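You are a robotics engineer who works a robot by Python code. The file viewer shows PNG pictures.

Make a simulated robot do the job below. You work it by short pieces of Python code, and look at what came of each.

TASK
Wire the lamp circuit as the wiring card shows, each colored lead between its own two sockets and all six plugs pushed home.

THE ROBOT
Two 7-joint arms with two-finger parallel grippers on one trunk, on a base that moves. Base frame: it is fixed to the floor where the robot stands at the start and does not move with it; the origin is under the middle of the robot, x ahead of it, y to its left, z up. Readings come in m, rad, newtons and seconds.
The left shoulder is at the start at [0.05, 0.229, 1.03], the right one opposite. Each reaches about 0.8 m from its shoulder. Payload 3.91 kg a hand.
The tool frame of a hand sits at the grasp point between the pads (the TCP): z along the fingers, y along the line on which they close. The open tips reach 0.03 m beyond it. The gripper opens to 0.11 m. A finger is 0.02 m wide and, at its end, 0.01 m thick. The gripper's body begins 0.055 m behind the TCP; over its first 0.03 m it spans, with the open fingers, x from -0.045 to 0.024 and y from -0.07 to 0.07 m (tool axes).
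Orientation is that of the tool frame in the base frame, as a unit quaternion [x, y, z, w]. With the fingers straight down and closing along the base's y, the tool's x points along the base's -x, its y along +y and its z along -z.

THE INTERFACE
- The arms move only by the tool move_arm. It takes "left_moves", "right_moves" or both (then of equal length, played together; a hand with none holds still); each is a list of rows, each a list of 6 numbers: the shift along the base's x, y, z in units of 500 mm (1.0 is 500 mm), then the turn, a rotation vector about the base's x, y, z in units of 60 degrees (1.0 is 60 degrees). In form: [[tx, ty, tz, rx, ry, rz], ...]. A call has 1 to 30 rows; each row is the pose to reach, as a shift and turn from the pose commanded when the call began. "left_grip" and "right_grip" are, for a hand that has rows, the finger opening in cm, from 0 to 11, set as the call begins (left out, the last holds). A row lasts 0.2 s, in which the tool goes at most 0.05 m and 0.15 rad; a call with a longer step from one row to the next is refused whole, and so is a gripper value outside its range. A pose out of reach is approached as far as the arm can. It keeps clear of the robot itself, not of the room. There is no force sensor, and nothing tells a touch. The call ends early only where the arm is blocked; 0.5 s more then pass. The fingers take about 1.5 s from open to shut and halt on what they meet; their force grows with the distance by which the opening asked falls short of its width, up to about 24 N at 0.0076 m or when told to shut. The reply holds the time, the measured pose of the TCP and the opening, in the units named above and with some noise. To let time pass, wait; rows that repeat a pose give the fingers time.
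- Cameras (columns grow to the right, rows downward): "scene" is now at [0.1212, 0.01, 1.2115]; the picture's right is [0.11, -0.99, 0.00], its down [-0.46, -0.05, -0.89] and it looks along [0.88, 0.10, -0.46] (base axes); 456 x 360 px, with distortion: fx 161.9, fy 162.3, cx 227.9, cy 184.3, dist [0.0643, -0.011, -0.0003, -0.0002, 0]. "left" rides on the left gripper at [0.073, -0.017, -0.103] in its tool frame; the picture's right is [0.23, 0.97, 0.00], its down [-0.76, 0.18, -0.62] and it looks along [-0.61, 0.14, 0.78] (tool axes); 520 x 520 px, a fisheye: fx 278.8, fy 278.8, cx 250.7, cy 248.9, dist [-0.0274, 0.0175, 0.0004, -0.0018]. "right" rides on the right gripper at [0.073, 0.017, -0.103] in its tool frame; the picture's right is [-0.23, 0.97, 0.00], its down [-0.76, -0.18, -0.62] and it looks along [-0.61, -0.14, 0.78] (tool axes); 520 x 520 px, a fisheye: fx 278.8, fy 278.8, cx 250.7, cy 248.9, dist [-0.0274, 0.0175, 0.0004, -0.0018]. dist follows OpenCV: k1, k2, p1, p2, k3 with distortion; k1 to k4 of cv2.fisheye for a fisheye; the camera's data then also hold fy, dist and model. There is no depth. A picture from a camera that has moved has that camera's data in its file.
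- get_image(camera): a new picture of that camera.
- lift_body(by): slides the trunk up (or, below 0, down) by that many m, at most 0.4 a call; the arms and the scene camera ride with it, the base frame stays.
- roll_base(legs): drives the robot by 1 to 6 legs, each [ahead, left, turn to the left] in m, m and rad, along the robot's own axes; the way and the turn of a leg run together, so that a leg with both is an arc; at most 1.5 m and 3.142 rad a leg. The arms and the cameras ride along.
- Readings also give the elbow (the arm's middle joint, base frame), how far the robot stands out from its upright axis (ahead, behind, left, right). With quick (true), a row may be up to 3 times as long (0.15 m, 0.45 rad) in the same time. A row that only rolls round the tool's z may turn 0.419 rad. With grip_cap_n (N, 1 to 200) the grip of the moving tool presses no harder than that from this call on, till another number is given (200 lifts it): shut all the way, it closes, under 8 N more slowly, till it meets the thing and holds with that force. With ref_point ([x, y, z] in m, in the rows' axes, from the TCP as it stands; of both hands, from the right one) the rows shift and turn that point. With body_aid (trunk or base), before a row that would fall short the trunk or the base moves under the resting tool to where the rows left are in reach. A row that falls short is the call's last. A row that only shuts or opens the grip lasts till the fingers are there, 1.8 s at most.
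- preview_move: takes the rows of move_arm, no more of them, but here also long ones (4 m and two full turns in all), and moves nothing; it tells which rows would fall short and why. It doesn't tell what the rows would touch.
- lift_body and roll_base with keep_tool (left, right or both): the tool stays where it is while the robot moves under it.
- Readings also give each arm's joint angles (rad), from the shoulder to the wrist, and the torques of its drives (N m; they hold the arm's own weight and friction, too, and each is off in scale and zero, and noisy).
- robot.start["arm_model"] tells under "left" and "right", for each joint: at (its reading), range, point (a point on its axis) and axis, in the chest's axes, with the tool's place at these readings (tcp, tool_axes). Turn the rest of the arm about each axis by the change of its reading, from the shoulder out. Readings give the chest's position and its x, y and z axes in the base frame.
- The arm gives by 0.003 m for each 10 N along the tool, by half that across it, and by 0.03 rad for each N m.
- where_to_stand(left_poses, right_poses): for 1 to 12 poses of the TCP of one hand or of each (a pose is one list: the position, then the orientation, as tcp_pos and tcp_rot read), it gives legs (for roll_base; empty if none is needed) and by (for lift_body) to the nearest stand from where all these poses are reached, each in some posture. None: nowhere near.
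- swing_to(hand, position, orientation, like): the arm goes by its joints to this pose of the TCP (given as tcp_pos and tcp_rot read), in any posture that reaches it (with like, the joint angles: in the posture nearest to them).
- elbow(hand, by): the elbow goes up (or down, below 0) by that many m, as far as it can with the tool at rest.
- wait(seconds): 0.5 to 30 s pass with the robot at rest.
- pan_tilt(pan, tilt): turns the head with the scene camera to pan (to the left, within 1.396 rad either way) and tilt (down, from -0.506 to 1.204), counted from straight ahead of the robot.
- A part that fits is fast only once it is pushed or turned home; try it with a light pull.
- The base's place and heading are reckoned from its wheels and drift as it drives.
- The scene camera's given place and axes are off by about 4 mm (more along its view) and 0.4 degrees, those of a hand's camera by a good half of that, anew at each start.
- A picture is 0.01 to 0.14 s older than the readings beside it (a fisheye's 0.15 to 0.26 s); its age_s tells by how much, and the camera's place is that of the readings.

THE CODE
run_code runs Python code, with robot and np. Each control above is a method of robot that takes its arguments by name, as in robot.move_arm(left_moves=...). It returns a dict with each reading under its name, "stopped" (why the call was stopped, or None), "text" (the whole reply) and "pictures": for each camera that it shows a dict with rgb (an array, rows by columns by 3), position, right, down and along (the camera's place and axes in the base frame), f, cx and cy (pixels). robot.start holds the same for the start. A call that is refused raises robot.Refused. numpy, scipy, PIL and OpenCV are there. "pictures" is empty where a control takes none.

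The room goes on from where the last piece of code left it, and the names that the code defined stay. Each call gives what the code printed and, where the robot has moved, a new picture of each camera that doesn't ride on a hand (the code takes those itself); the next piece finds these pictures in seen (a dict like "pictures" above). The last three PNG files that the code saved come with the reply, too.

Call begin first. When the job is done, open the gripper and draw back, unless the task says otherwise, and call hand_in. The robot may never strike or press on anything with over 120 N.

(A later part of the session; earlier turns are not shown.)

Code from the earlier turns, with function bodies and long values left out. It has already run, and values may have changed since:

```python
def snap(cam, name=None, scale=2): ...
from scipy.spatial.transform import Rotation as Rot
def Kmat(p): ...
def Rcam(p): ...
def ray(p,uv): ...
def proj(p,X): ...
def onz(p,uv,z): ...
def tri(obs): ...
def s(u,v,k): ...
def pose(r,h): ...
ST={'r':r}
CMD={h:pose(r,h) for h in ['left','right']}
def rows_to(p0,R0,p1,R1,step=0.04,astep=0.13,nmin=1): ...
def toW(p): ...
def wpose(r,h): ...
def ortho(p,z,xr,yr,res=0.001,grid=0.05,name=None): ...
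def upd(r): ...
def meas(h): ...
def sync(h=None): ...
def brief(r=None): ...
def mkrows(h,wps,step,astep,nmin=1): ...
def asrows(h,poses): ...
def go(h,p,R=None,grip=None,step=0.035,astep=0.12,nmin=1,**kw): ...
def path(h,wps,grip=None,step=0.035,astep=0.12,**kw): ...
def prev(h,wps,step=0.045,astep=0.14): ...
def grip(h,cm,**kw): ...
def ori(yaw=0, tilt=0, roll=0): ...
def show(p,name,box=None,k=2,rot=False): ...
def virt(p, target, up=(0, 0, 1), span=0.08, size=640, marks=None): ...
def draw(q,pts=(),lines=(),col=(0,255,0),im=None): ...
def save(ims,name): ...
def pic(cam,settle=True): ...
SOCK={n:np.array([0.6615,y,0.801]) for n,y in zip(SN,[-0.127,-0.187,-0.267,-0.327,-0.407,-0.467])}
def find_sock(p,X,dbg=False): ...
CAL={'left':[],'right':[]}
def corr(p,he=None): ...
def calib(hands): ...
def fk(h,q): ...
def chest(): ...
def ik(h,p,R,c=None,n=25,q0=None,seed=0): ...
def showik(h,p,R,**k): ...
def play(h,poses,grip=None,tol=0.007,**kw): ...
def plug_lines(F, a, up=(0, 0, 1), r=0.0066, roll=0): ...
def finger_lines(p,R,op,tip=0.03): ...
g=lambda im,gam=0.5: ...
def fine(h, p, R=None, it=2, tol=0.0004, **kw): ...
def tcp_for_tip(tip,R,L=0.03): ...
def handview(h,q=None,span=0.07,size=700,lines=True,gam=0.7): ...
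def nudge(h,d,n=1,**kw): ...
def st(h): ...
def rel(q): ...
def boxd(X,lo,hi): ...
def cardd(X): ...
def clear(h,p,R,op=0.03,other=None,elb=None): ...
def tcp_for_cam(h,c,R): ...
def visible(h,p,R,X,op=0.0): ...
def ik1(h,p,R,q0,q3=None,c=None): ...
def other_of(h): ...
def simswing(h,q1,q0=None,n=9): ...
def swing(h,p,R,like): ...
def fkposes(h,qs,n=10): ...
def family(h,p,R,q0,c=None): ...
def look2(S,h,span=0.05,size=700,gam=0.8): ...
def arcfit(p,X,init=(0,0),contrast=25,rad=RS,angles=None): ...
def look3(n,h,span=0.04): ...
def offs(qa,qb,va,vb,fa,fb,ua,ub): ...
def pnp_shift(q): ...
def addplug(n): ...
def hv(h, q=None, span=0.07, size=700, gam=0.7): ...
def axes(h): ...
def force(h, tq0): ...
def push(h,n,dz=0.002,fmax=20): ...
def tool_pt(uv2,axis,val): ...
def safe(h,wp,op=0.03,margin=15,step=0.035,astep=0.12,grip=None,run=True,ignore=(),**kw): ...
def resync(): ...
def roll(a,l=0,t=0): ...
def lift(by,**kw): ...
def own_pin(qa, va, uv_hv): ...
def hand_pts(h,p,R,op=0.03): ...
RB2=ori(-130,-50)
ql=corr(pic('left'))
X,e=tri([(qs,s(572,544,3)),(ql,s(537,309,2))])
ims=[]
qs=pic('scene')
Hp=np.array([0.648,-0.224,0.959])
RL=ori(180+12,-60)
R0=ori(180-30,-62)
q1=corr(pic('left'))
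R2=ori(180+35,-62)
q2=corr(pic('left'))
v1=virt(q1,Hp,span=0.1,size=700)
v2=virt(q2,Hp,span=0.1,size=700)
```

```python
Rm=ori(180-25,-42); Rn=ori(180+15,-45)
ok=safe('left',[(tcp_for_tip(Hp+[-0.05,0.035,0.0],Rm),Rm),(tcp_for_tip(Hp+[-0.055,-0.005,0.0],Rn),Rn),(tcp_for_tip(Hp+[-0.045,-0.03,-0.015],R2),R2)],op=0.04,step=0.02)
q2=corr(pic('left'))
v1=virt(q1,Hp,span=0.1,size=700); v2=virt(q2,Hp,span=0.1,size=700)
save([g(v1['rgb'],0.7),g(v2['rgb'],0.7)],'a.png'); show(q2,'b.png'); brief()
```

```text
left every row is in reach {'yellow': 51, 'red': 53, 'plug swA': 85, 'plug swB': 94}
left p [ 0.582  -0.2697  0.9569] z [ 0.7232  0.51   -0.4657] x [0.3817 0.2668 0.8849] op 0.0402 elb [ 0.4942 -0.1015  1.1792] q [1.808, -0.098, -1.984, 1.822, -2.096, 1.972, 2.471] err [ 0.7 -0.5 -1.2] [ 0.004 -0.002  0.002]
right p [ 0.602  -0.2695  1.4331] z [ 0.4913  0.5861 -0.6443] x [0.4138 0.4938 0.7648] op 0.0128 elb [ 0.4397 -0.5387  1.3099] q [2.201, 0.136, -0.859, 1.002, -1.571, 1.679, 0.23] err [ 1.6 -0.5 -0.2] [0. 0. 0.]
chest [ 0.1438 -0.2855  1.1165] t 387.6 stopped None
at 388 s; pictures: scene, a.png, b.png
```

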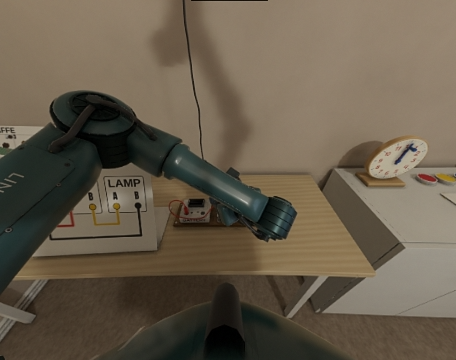

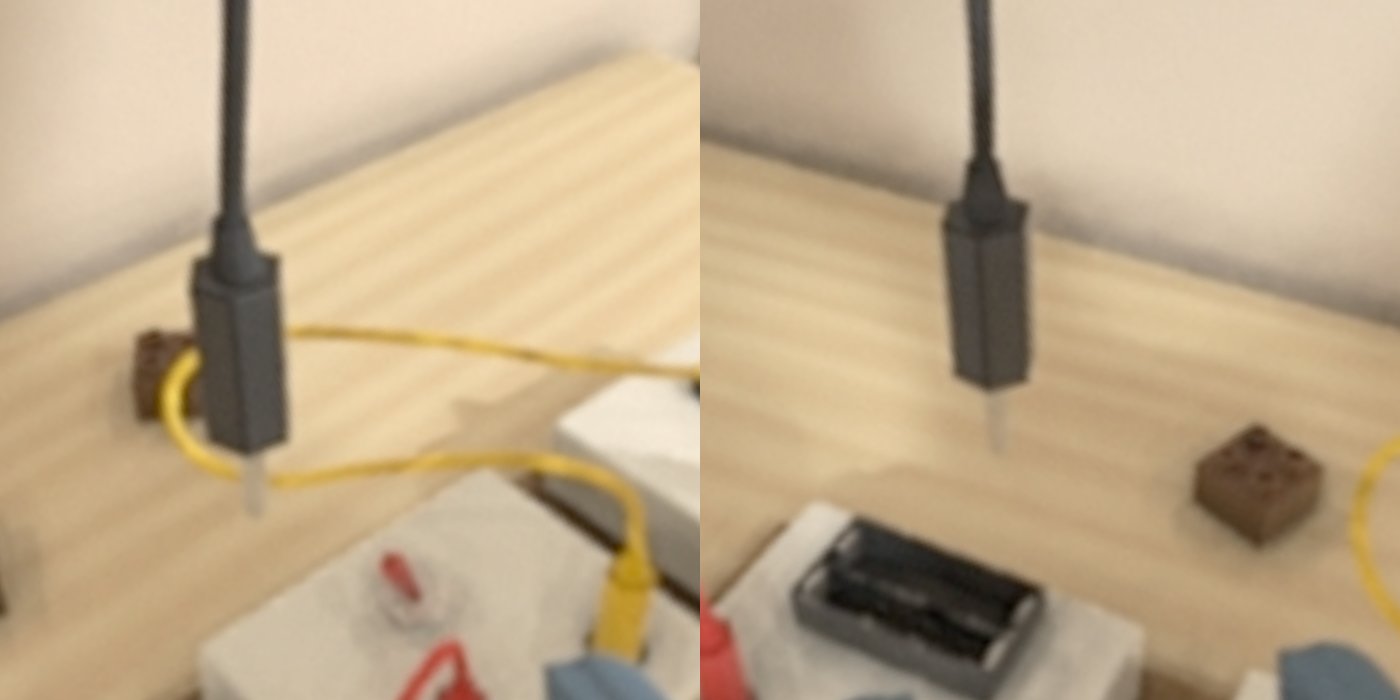

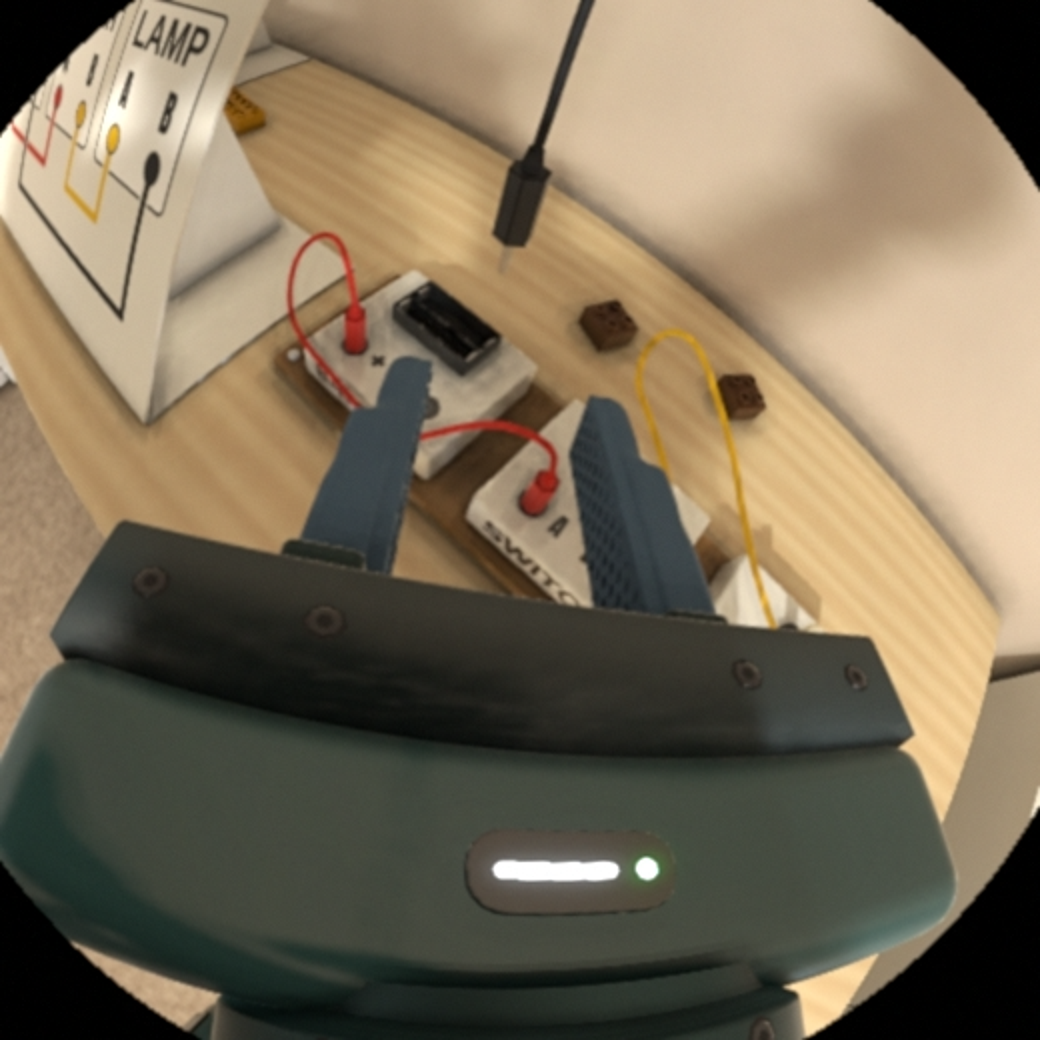

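```python
Xr,e1=tri([(v1,(236,270)),(v2,(286,215))]); Xf,e2=tri([(v1,(248,434)),(v2,(291,370))]); Xt,e3=tri([(v1,(256,512)),(v2,(297,449))])
a=(Xt-Xr)/np.linalg.norm(Xt-Xr); print(Xr,Xf,Xt,e1,e2,e3,a,np.linalg.norm(Xt-Xr))
def align(a):
    v=np.cross([0,0,-1.],a); return Rot.from_rotvec(v/np.linalg.norm(v)*np.arcsin(np.linalg.norm(v)))
RL=ori(180+5,-60); RG=align(a)*RL
hd=np.array([np.cos(np.radians(5)),np.sin(np.radians(5)),0])
G=Xr+a*0.013+0.001*hd
ok=safe('left',[(tcp_for_tip(G-0.045*hd,RG),RG)],op=0.04,step=0.02)
if ok:
    go('left',tcp_for_tip(G,RG),RG,step=0.008,grip=3.2); st('left')
q,v=hv('left')
save([v['rgb'],draw(v,lines=plug_lines(Xf,a,up=hd,r=0.007)+finger_lines(*q['tcp'],ST['r']['left_opening']))],'a.png')
```

```text
[ 0.655  -0.2103  0.9743] [ 0.6547 -0.2103  0.9458] [ 0.6547 -0.2109  0.9294] [array([1.3, 3.6]), array([ 1.1, -3.4])] [array([0.9, 2. ]), array([ 0.8, -1.9])] [array([1.1, 2.3]), array([ 1. , -2.2])] [-0.0056 -0.0133 -0.9999] 0.04492682743527971
left every row is in reach {'yellow': 54, 'red': 57, 'plug swA': 89, 'plug swB': 102}
left meas [ 629.3 -212.9  976.8] err [-0.8 -0.4  0.3] [-0.001  0.003  0.002] op 0.0318 tq [11.68, 0.86, 4.82, -1.49, -0.81, 0.57, -0.4]
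at 391 s; pictures: scene, a.png
```

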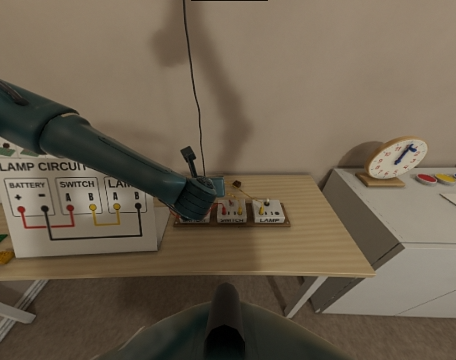

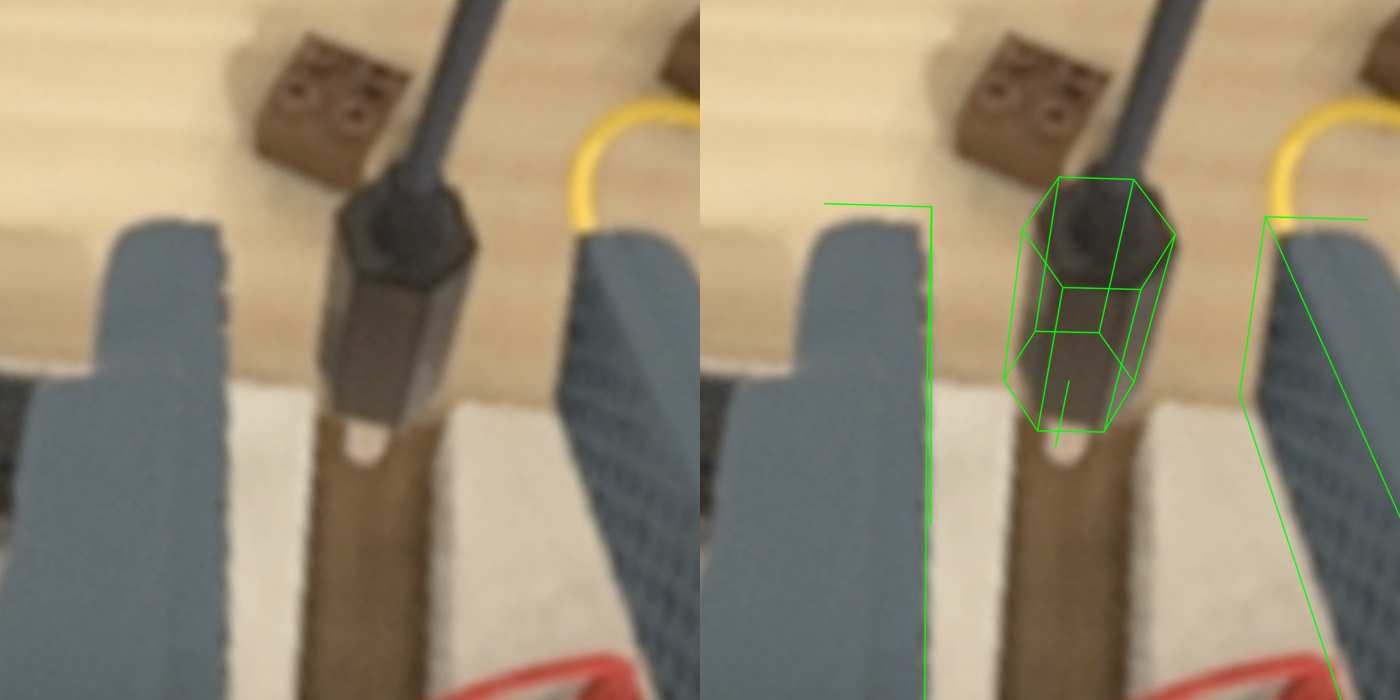

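```python
RG=align(a)*ori(180-5,-60)
G2=G+0.0012*hd+[0,-0.0003,0.003]
go('left',tcp_for_tip(G2,RG),RG,astep=0.05); st('left'); print(ST['r']['left_joint angles'])
q,v0=hv('left')
grip('left',0); st('left')
q,v1=hv('left')
save([v0['rgb'],v1['rgb']],'a.png')
```

```text
left meas [ 631.3 -208.3  981.6] err [ 0.  -0.1  2.2] [0.003 0.001 0.003] op 0.0318 tq [11.49, -0.12, 4.64, -1.87, -0.8, 0.47, -0.4]
[2.044, 0.419, -2.21, 2.206, -2.585, 1.237, 2.082]
left meas [ 631.3 -208.5  981.2] err [-0.  -0.3  1.8] [0.003 0.001 0.003] op 0.0127 tq [11.46, 0.23, 5.03, -1.78, -0.74, 0.54, -0.35]
at 394 s; pictures: scene, a.png
```

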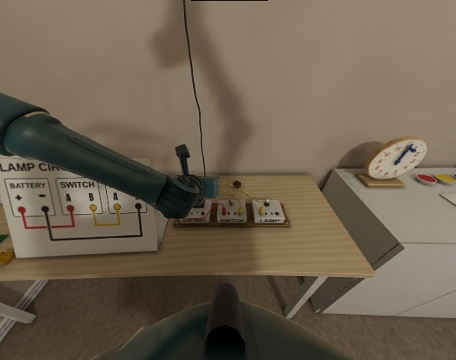

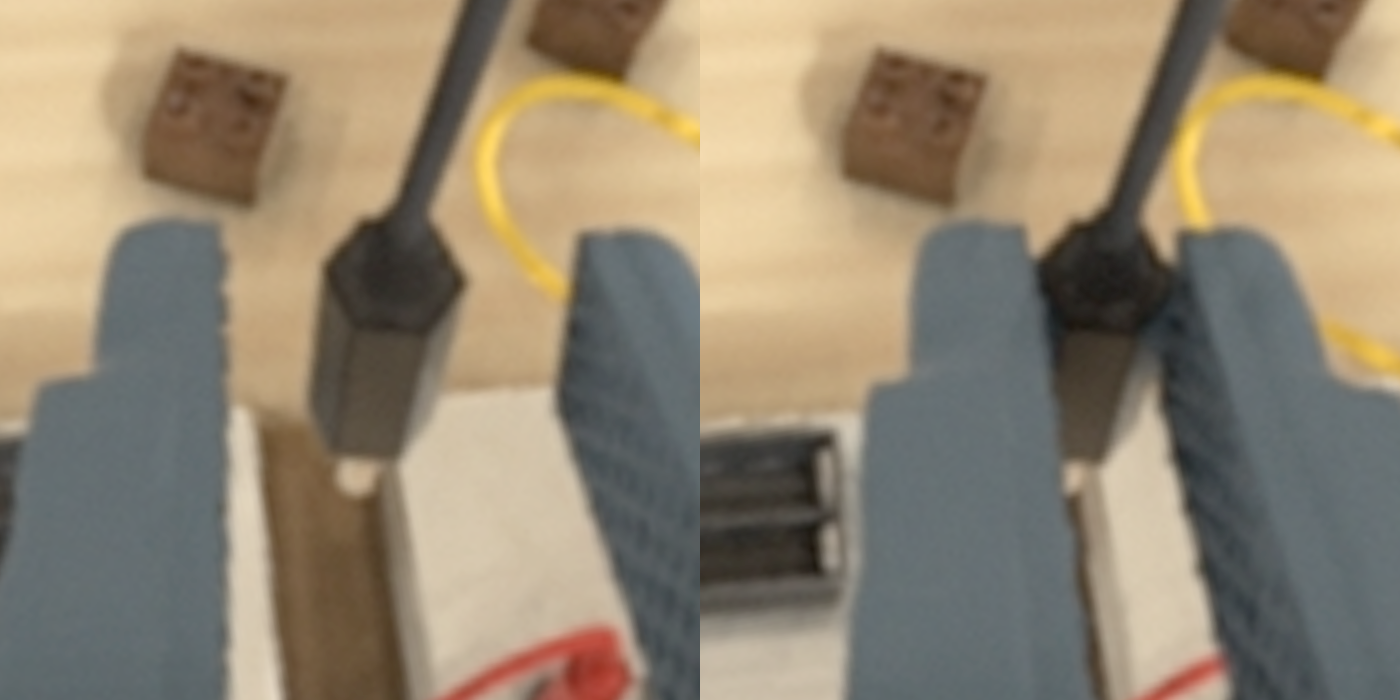

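```python
RL=ori(180+10,-60)
Ro=ori(-180+88,-82); po=tcp_for_cam('right',(0.60,-0.57,1.0),Ro)
safe('right',[(tcp_for_tip((0.65,-0.38,1.25),RB2),RB2),(tcp_for_tip((0.65,-0.44,1.08),ori(-110,-65)),ori(-110,-65))],op=0.014,step=0.02)
safe('left',[(tcp_for_tip((0.66,-0.19,0.95),RL),RL)],op=0.014,step=0.02)
lift(-0.08,keep_tool='both')
safe('right',[(po,Ro)],op=0.014,step=0.02)
brief()
qr=corr(pic('right')); show(qr,'a.png'); ql=corr(pic('left',False)); show(ql,'b.png')
for qq in (ql,qr):
  for n in ('bat-','lB'):
    f=find_sock(qq,SOCK[n])
    if f and f['score']>0.85: print(qq['cam'],n,(f['X']-SOCK[n])*1000,f['score'])
```

```text
right every row is in reach {'yellow': 175, 'hand': 183, 'plug lA': 214, 'bulb': 236}
left every row is in reach {'red': 57, 'yellow': 61, 'plug bat+': 94, 'plug swA': 98}
lift None 1.0379 [-0.258, 0.245]
right every row is in reach {'yellow': 60, 'plug lA': 75, 'mods': 91, 'cab': 99}
left p [ 0.6332 -0.1967  0.9646] z [ 0.8518  0.1539 -0.5008] x [0.4932 0.0868 0.8656] op 0.0126 elb [0.4417 0.0469 1.1947] q [2.155, 0.375, -2.066, 2.145, -2.253, 1.447, 2.054] err [ 0.5 -0.5  0.1] [0. 0. 0.]
right p [ 0.5845 -0.48    0.9132] z [ 0.0316  0.9899 -0.1383] x [0.0045 0.1383 0.9904] op 0.0128 elb [ 0.301  -0.7477  0.8669] q [0.438, 0.897, -0.312, 1.742, -0.831, 1.248, -1.218] err [-1.7 -2.3 -0.2] [0.001 0.    0.003]
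chest [ 0.1444 -0.2851  1.038 ] t 405.4 stopped None
right bat- [ 0.4626 -0.9711  0.    ] 0.911527156829834
at 406 s; pictures: scene, a.png, b.png
```

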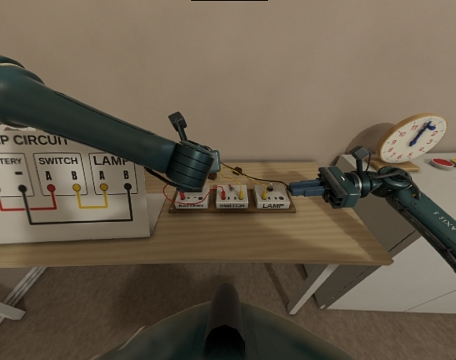

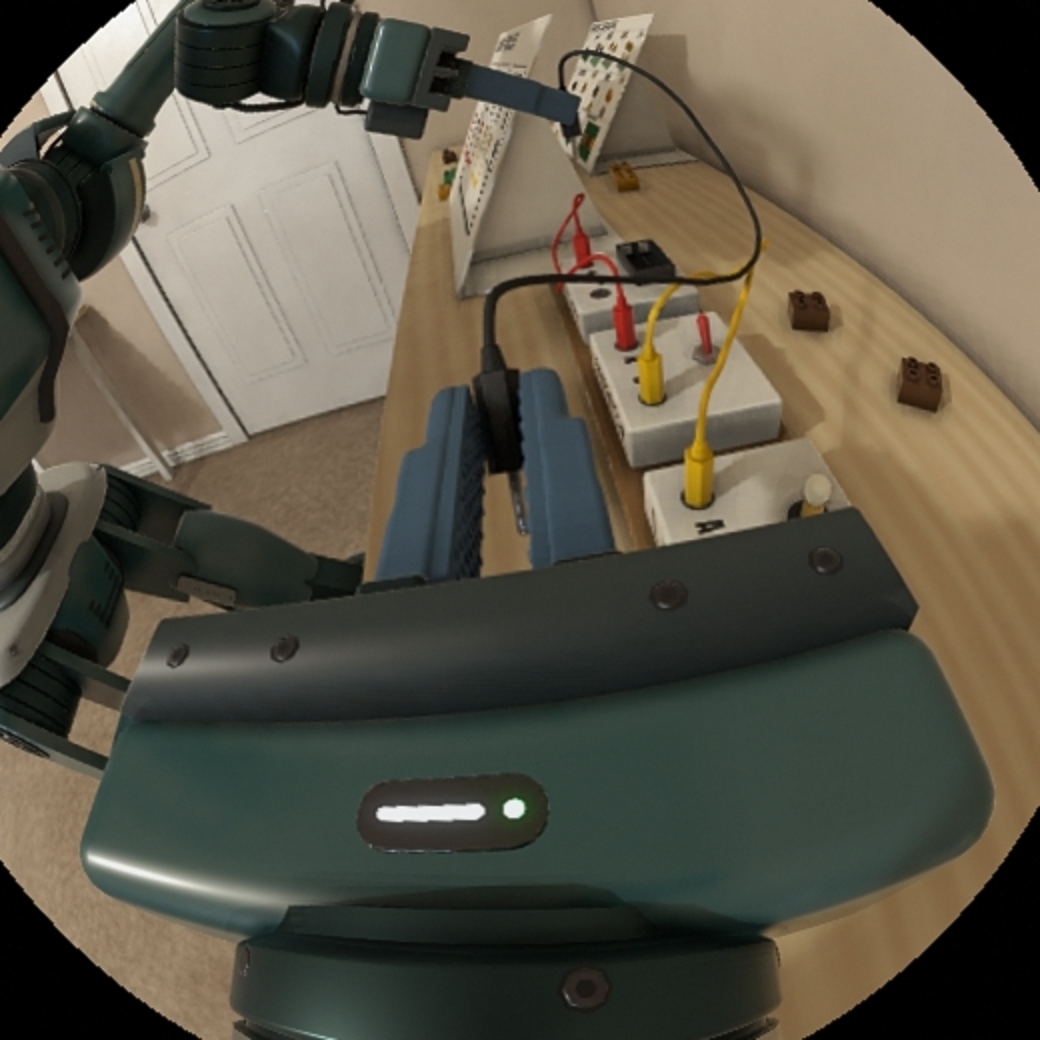

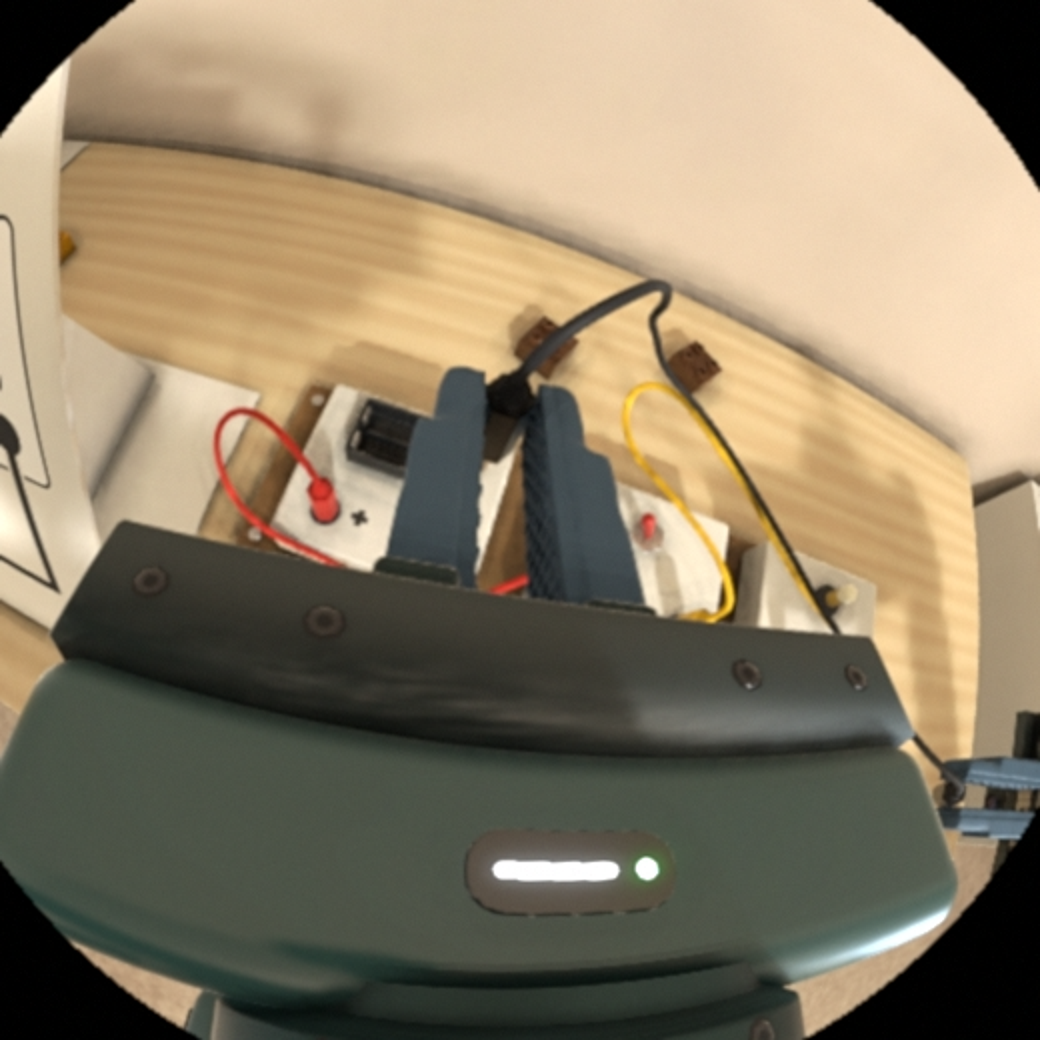

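```python
safe('left',[(tcp_for_tip(SOCK['bat-']+[0.003,0,0.09],RL),RL),(tcp_for_tip(SOCK['bat-']+[0.001,-0.001,0.047],RL),RL)],op=0.014,step=0.012,margin=10,ignore=('red',))
safe('right',[(tcp_for_cam('right',(0.595,-0.52,0.99),Ro),Ro)],op=0.014,step=0.012)
brief()
qa,qb,va,vb,fa,fb=look3('bat-','left',0.06); print('pin expected',own_pin(qa,va,(368,482)))
show(qa,'b.png'); show(qb,'c.png')
```

```text
left every row is in reach {'red': -32, 'plug bat+': 36, 'yellow': 37, 'batt': 37}
right every row is in reach {'yellow': 48, 'plug lA': 61, 'mods': 65, 'bulb': 80}
left p [ 0.6363 -0.1911  0.8662] z [ 0.8509  0.1542 -0.5023] x [0.4947 0.0868 0.8647] op 0.0126 elb [0.4795 0.0241 1.1369] q [1.937, 0.305, -2.217, 2.114, -2.508, 1.466, 2.234] err [3.2 0.2 1.5] [0.002 0.003 0.003]
right p [ 0.5799 -0.4288  0.9027] z [ 0.0346  0.9894 -0.1411] x [0.0062 0.141  0.99  ] op 0.0128 elb [ 0.3101 -0.7381  0.853 ] q [0.449, 0.829, -0.394, 1.822, -0.927, 1.133, -1.168] err [-1.3 -1.2 -0.7] [-0.002  0.001 -0.   ]
chest [ 0.1442 -0.2846  1.0379] t 410.1 stopped None
sock [ 1.0457 -0.1104  0.    ] 90 [359.5757 425.5683]
pin expected [381.0631 283.4956]
at 411 s; pictures: scene, a.png, b.png, c.png
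```

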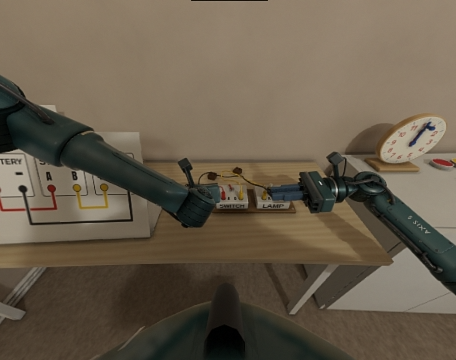

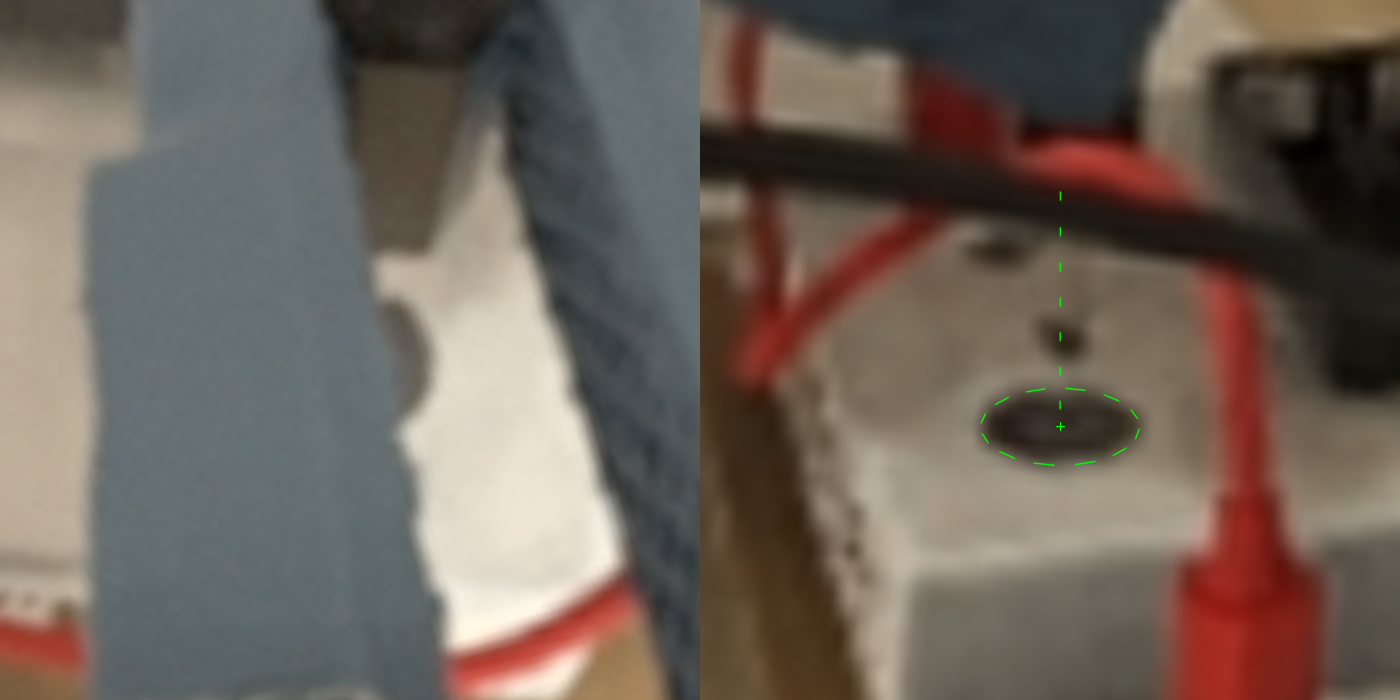

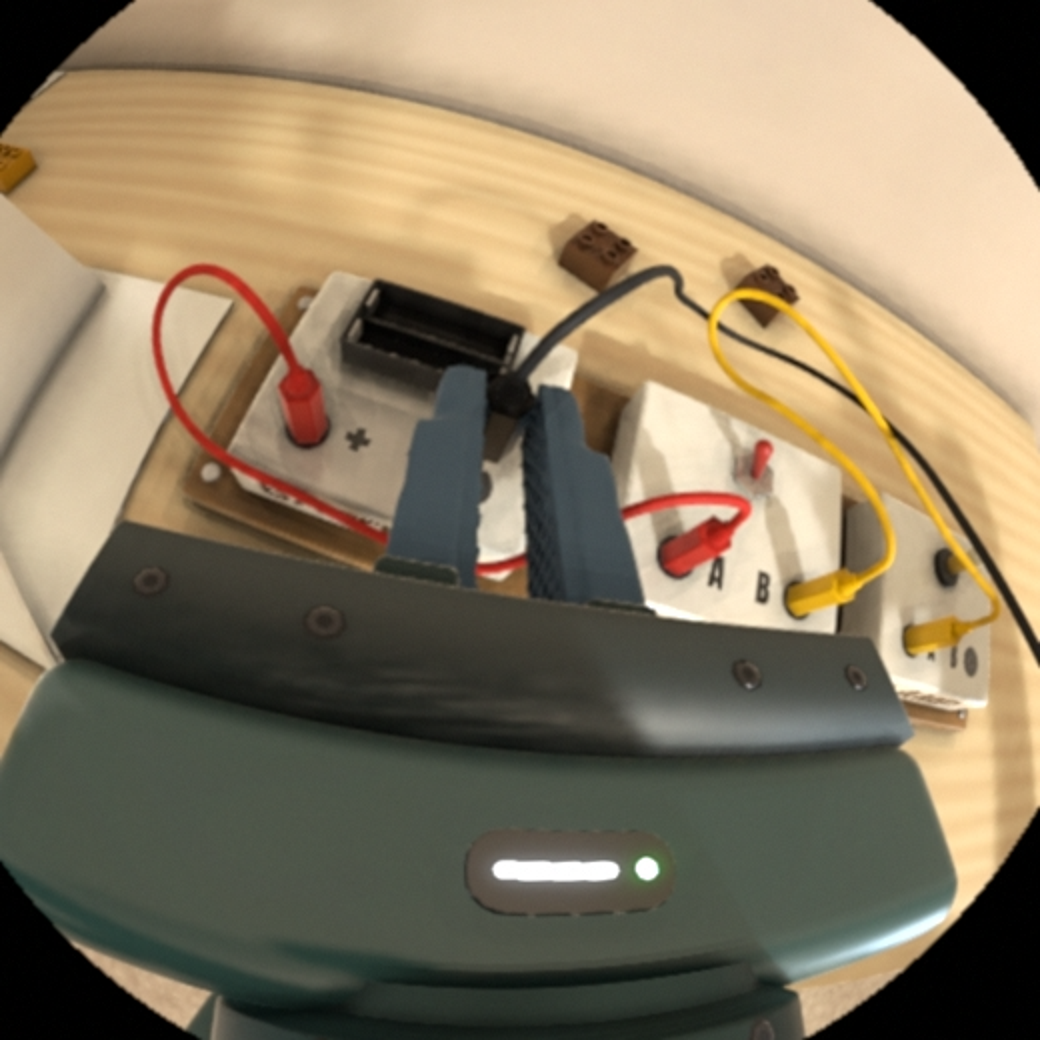

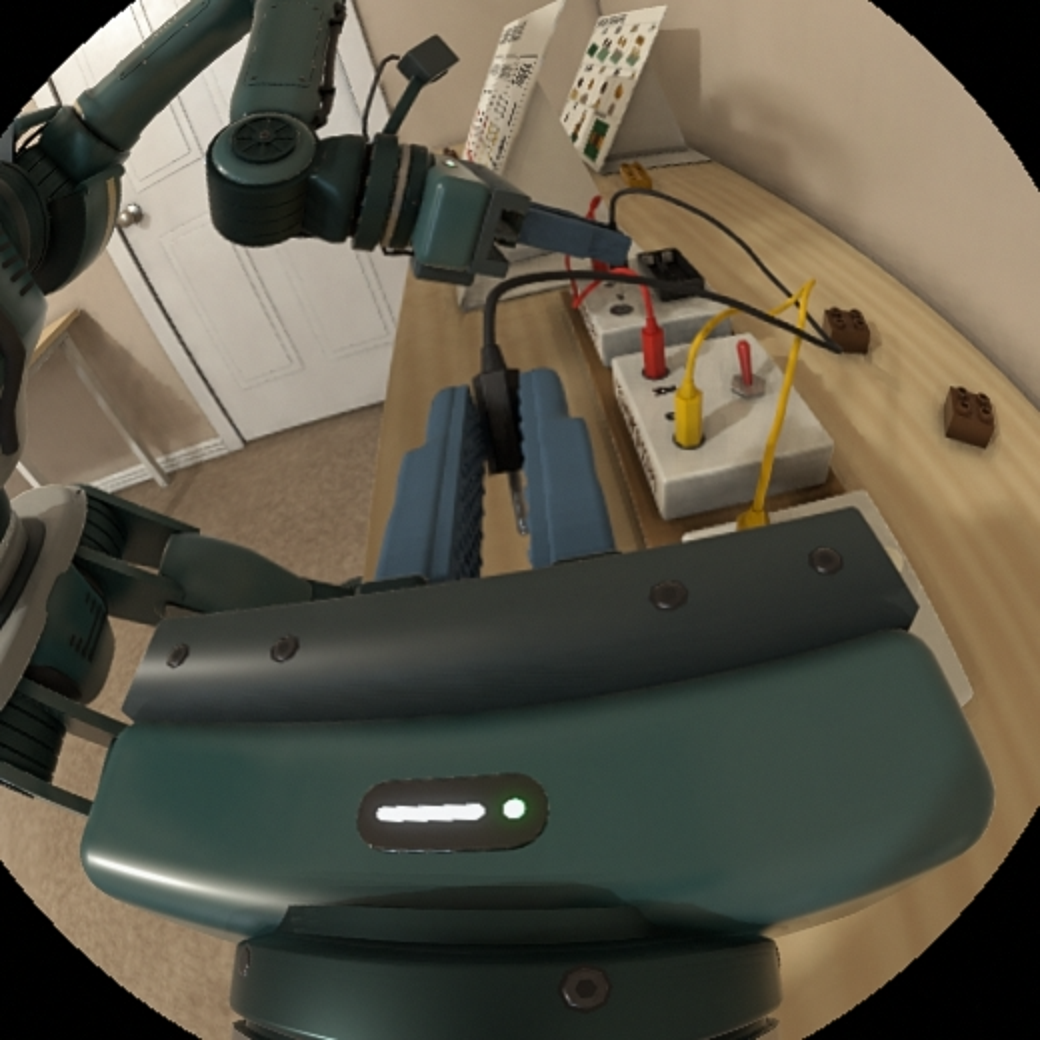

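```python
for uv in [(700,312),(720,330),(745,342),(770,352)]: print(tri([(qa,s(*uv,2)),(qb,s(840,352,2))]))
nudge('right',(-0.005,-0.05,0.0),4)
hd,lf=axes('left')
nudge('left',0.0025*lf-0.001*hd+[0,0,-0.009],4); st('left')
qa,qb,va,vb,fa,fb=look3('bat-','left',0.04); print('pin expected',own_pin(qa,va,(368,482)))
show(qb,'c.png')
```

```text
(array([ 0.7904, -0.2638,  0.7953]), [array([-0.8,  2.3]), array([ 1.2, -1.4])])
(array([ 0.7815, -0.2737,  0.801 ]), [array([-0.1,  0.2]), array([ 0.1, -0.1])])
(array([ 0.7736, -0.2839,  0.8087]), [array([ 0. , -0.1]), array([-0.1,  0.1])])
(array([ 0.7665, -0.2935,  0.8163]), [array([-0.1,  0.1]), array([ 0.1, -0.1])])
left meas [ 633.8 -188.9  856.8] err [2.1 0.1 1.1] [0.001 0.004 0.   ] op 0.0126 tq [11.7, 0.06, 4.97, -1.35, -0.75, 0.64, -0.39]
sock [-0.4726 -0.2462  0.    ] 35 [347.9811 394.3775]
sock [ 0.4145 -0.433   0.    ] 55 [356.5116 469.6314]
pin expected [345.3325 373.5091]
at 413 s; pictures: scene, a.png, c.png
```

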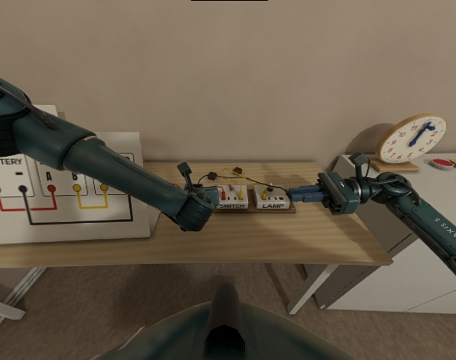

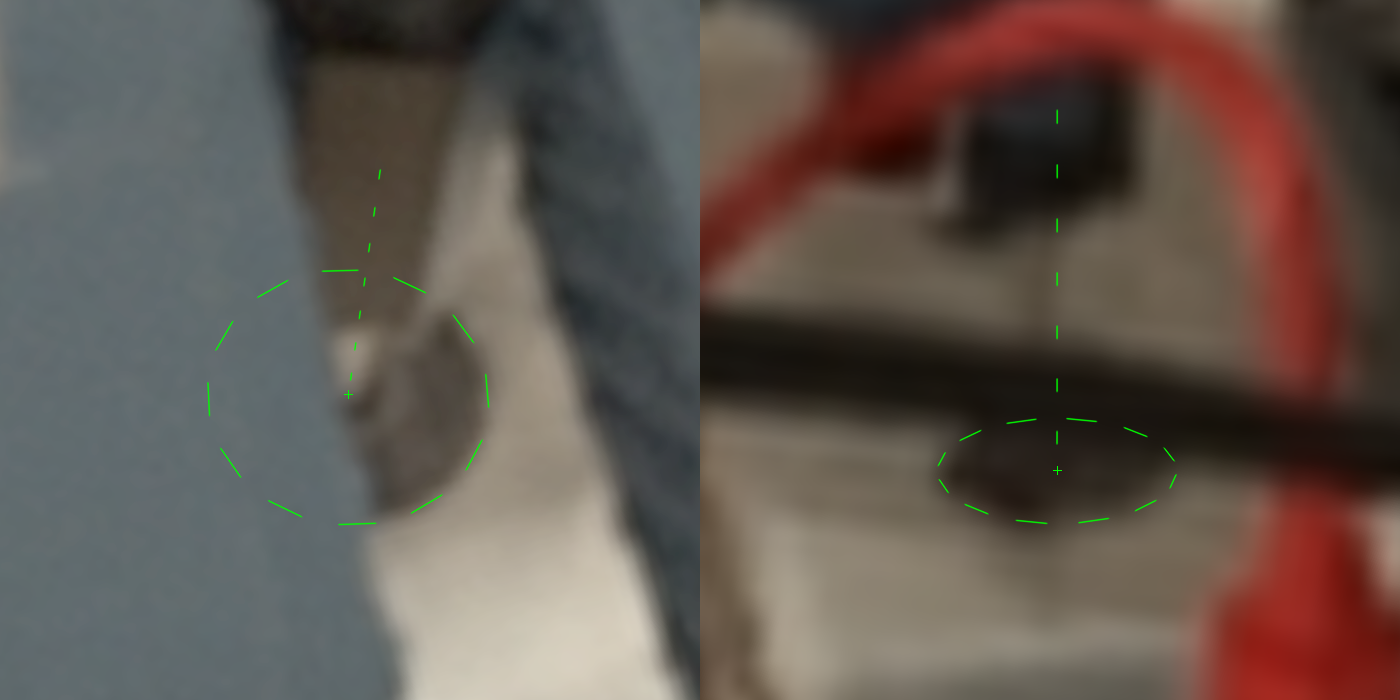

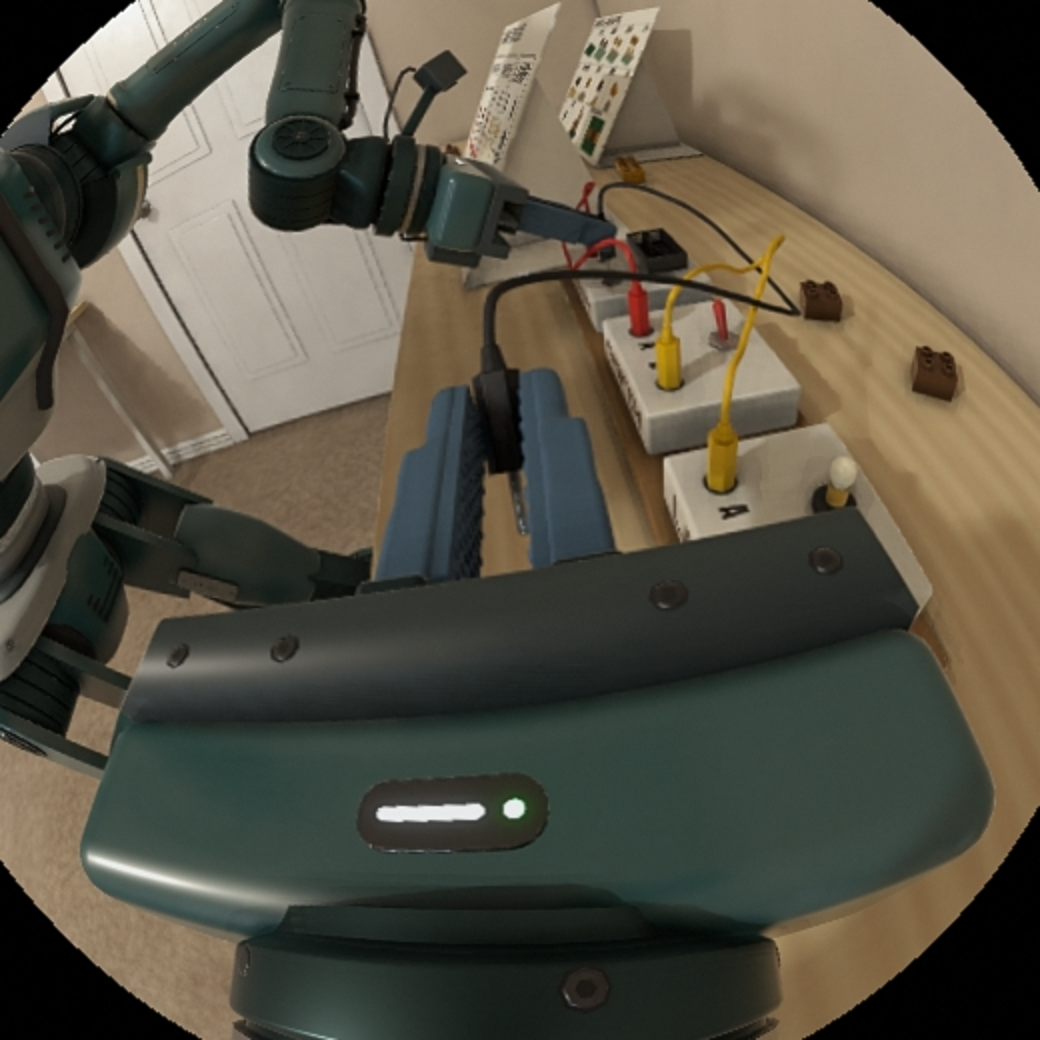

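```python
nudge('left',-0.00045*lf+0.00055*hd+[0,0,-0.002],2); st('left')
Ro2=ori(-180+88,-76); safe('right',[(tcp_for_cam('right',(0.59,-0.56,0.995),Ro2),Ro2)],op=0.014,step=0.012)
qa,qb,va,vb,fa,fb=look3('bat-','left',0.04); print('pin expected',own_pin(qa,va,(368,482)))
```

```text
left meas [ 632.8 -189.1  854.1] err [0.5 0.3 0.4] [0.002 0.003 0.003] op 0.0126 tq [11.89, 0.04, 4.67, -0.78, -0.79, 0.76, -0.36]
right every row is in reach {'yellow': 68, 'plug lA': 76, 'mods': 87, 'board': 102}
sock [1.1731 1.2698 0.    ] 34 [323.3218 367.425 ]
sock [-0.0563 -1.1139  0.    ] 82 [351.6124 473.6688]
pin expected [316.6371 379.3432]
at 415 s; pictures: scene, a.png
```

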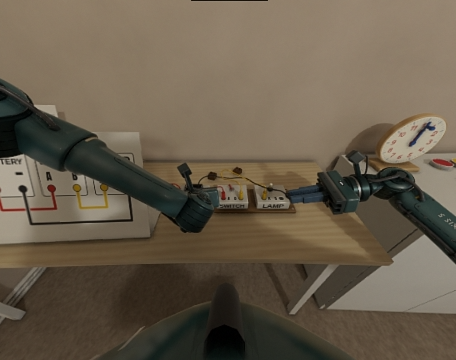

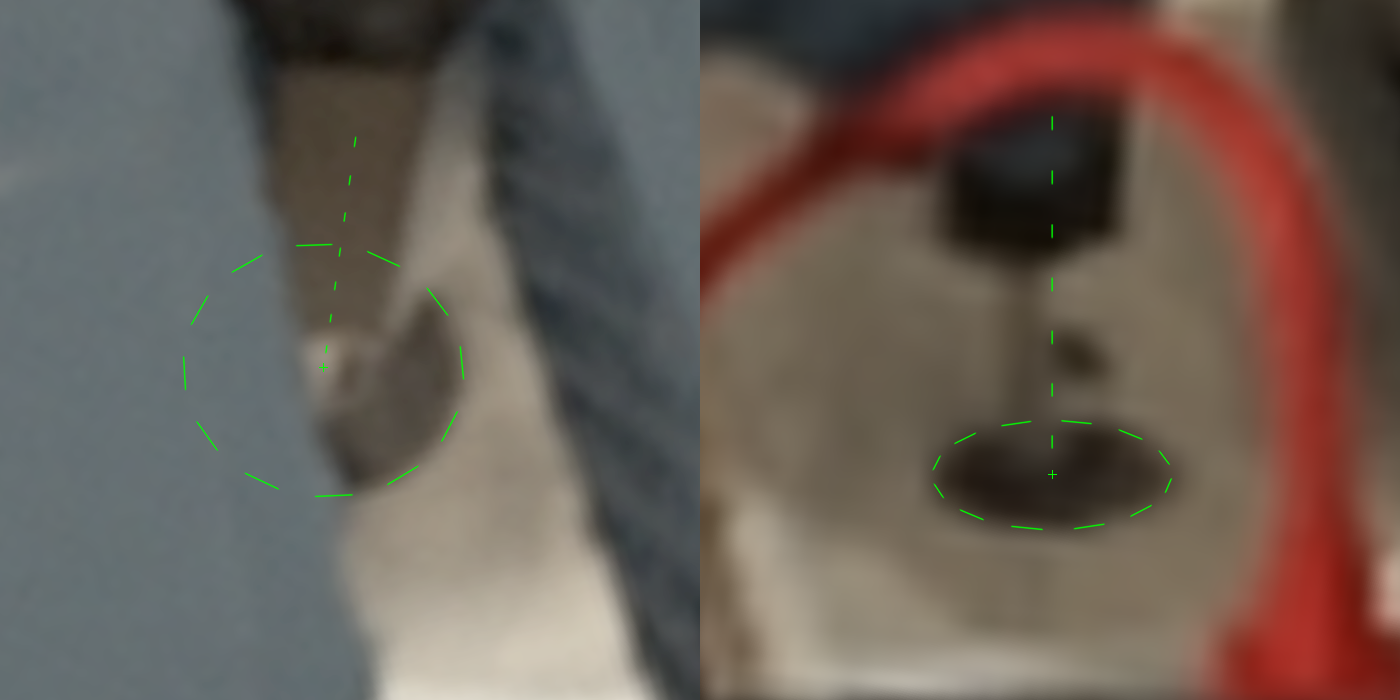

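```python
nudge('left',-0.00035*lf+0.0012*hd+[0,0,0.0003],2); st('left')
qa,qb,va,vb,fa,fb=look3('bat-','left',0.04); print('pin expected',own_pin(qa,va,(368,482)))
```

```text
left meas [ 635.6 -189.5  854.8] err [ 2.  -0.   0.8] [0.002 0.003 0.003] op 0.0126 tq [11.7, 0.83, 4.77, -1.31, -0.72, 0.63, -0.45]
sock [ 0.2705 -0.1668  0.    ] 34 [347.3076 382.7298]
sock [-0.1818 -1.1731  0.    ] 82 [349.9802 474.2133]
pin expected [342.6899 362.9228]
at 417 s; pictures: scene, a.png
```

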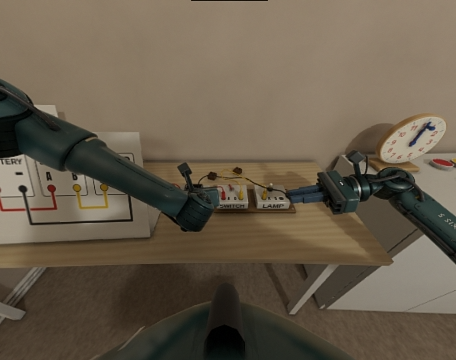

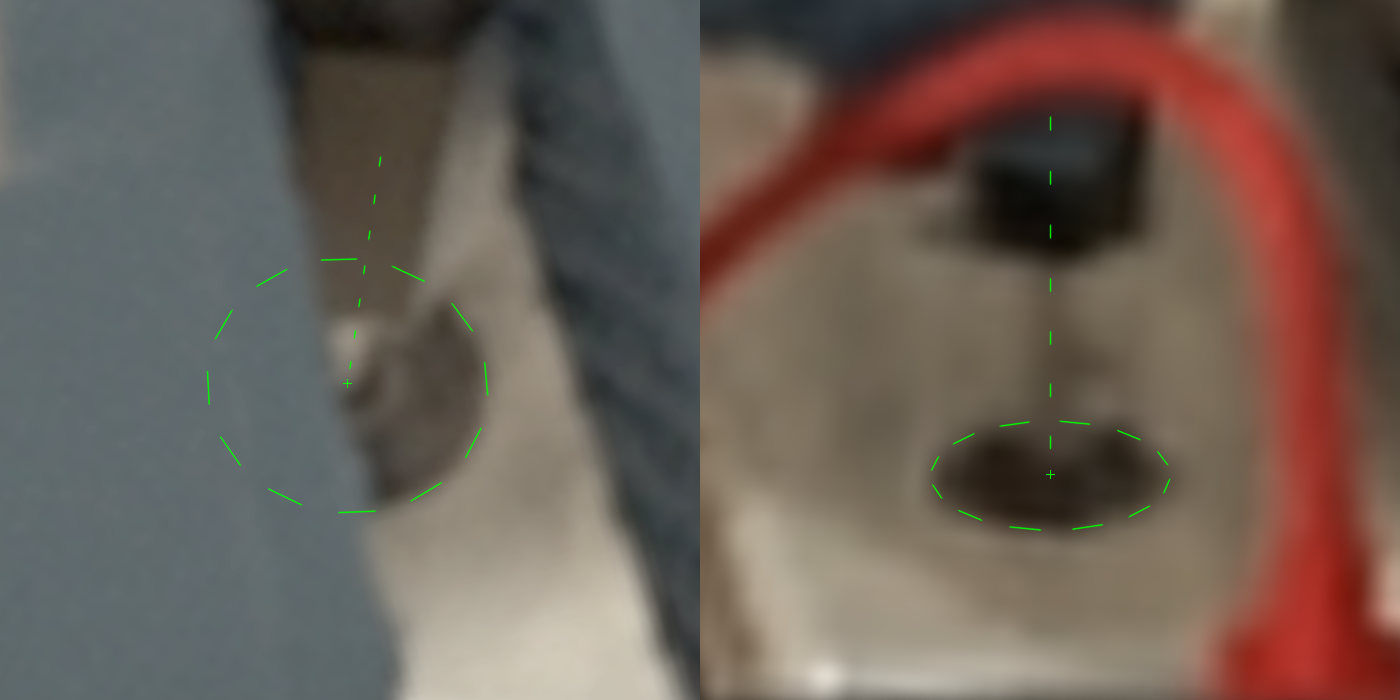

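```python
TQ0=np.array(ST['r']['left_joint torques'])
nudge('left',-0.0003*lf+[0,0,-0.001],2)
push('left',4,fmax=7)
qa,qb,va,vb,fa,fb=look3('bat-','left',0.05)
```

```text
cmd z 851.0 meas 851.1 F [-1.1 -1.6  2.3] op 0.0126 None
cmd z 849.0 meas 848.1 F [-1.  -1.6  1.3] op 0.0126 None
cmd z 847.0 meas 847.8 F [-1.6 -2.   2.5] op 0.0126 None
cmd z 845.0 meas 846.1 F [-1.3 -1.9  3. ] op 0.0126 None
sock [ 0.1198 -0.7524  0.    ] 28 [355.5989 380.0069]
sock [-0.3088 -1.1257  0.    ] 81 [348.3453 449.1485]
at 420 s; pictures: scene, a.png
```

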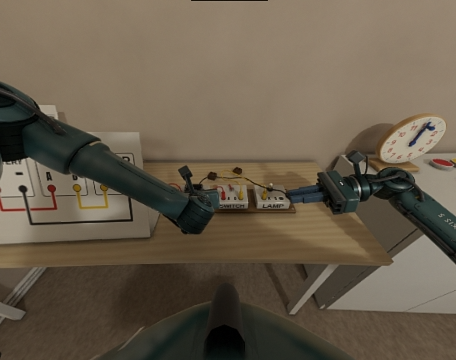

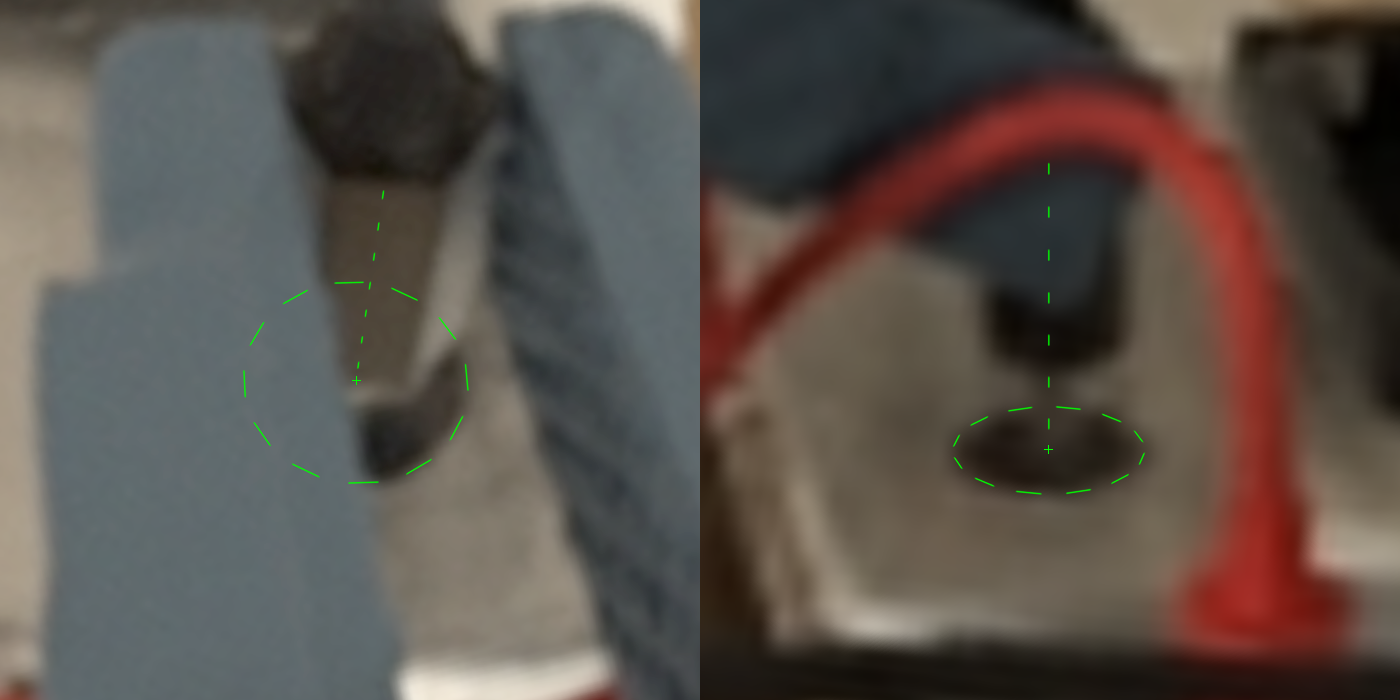

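```python
push('left',12,fmax=17); print(ST['r']['left_joint angles'])
qa,qb,va,vb,fa,fb=look3('bat-','left',0.05)
```

```text
cmd z 843.0 meas 843.6 F [ 1.  -0.7  1.9] op 0.0126 None
cmd z 841.0 meas 841.9 F [ 1.2 -0.6  3. ] op 0.0126 None
cmd z 839.0 meas 840.9 F [-0.5 -0.5  4. ] op 0.0126 None
cmd z 837.0 meas 840.4 F [-1.5 -0.6  6.3] op 0.0126 None
cmd z 835.0 meas 839.0 F [-0.3 -0.8  8.3] op 0.0126 None
cmd z 833.0 meas 835.8 F [-0.1 -1.6  7.3] op 0.0126 None
cmd z 831.0 meas 835.2 F [-1.6 -1.8  8.1] op 0.0126 None
cmd z 829.0 meas 835.1 F [-2.  -0.1  9.7] op 0.0126 None
cmd z 827.0 meas 834.9 F [-1.4 -1.2 13.3] op 0.0126 None
cmd z 825.0 meas 834.8 F [-1.4 -0.9 15.8] op 0.0126 None
cmd z 823.0 meas 834.8 F [-2.3  1.4 21.3] op 0.0127 None
force limit
[1.859, 0.274, -2.269, 2.087, -2.608, 1.497, 2.306]
sock [-1.0925  1.088   0.    ] 72 [334.7543 438.3076]
at 428 s; pictures: scene, a.png
```

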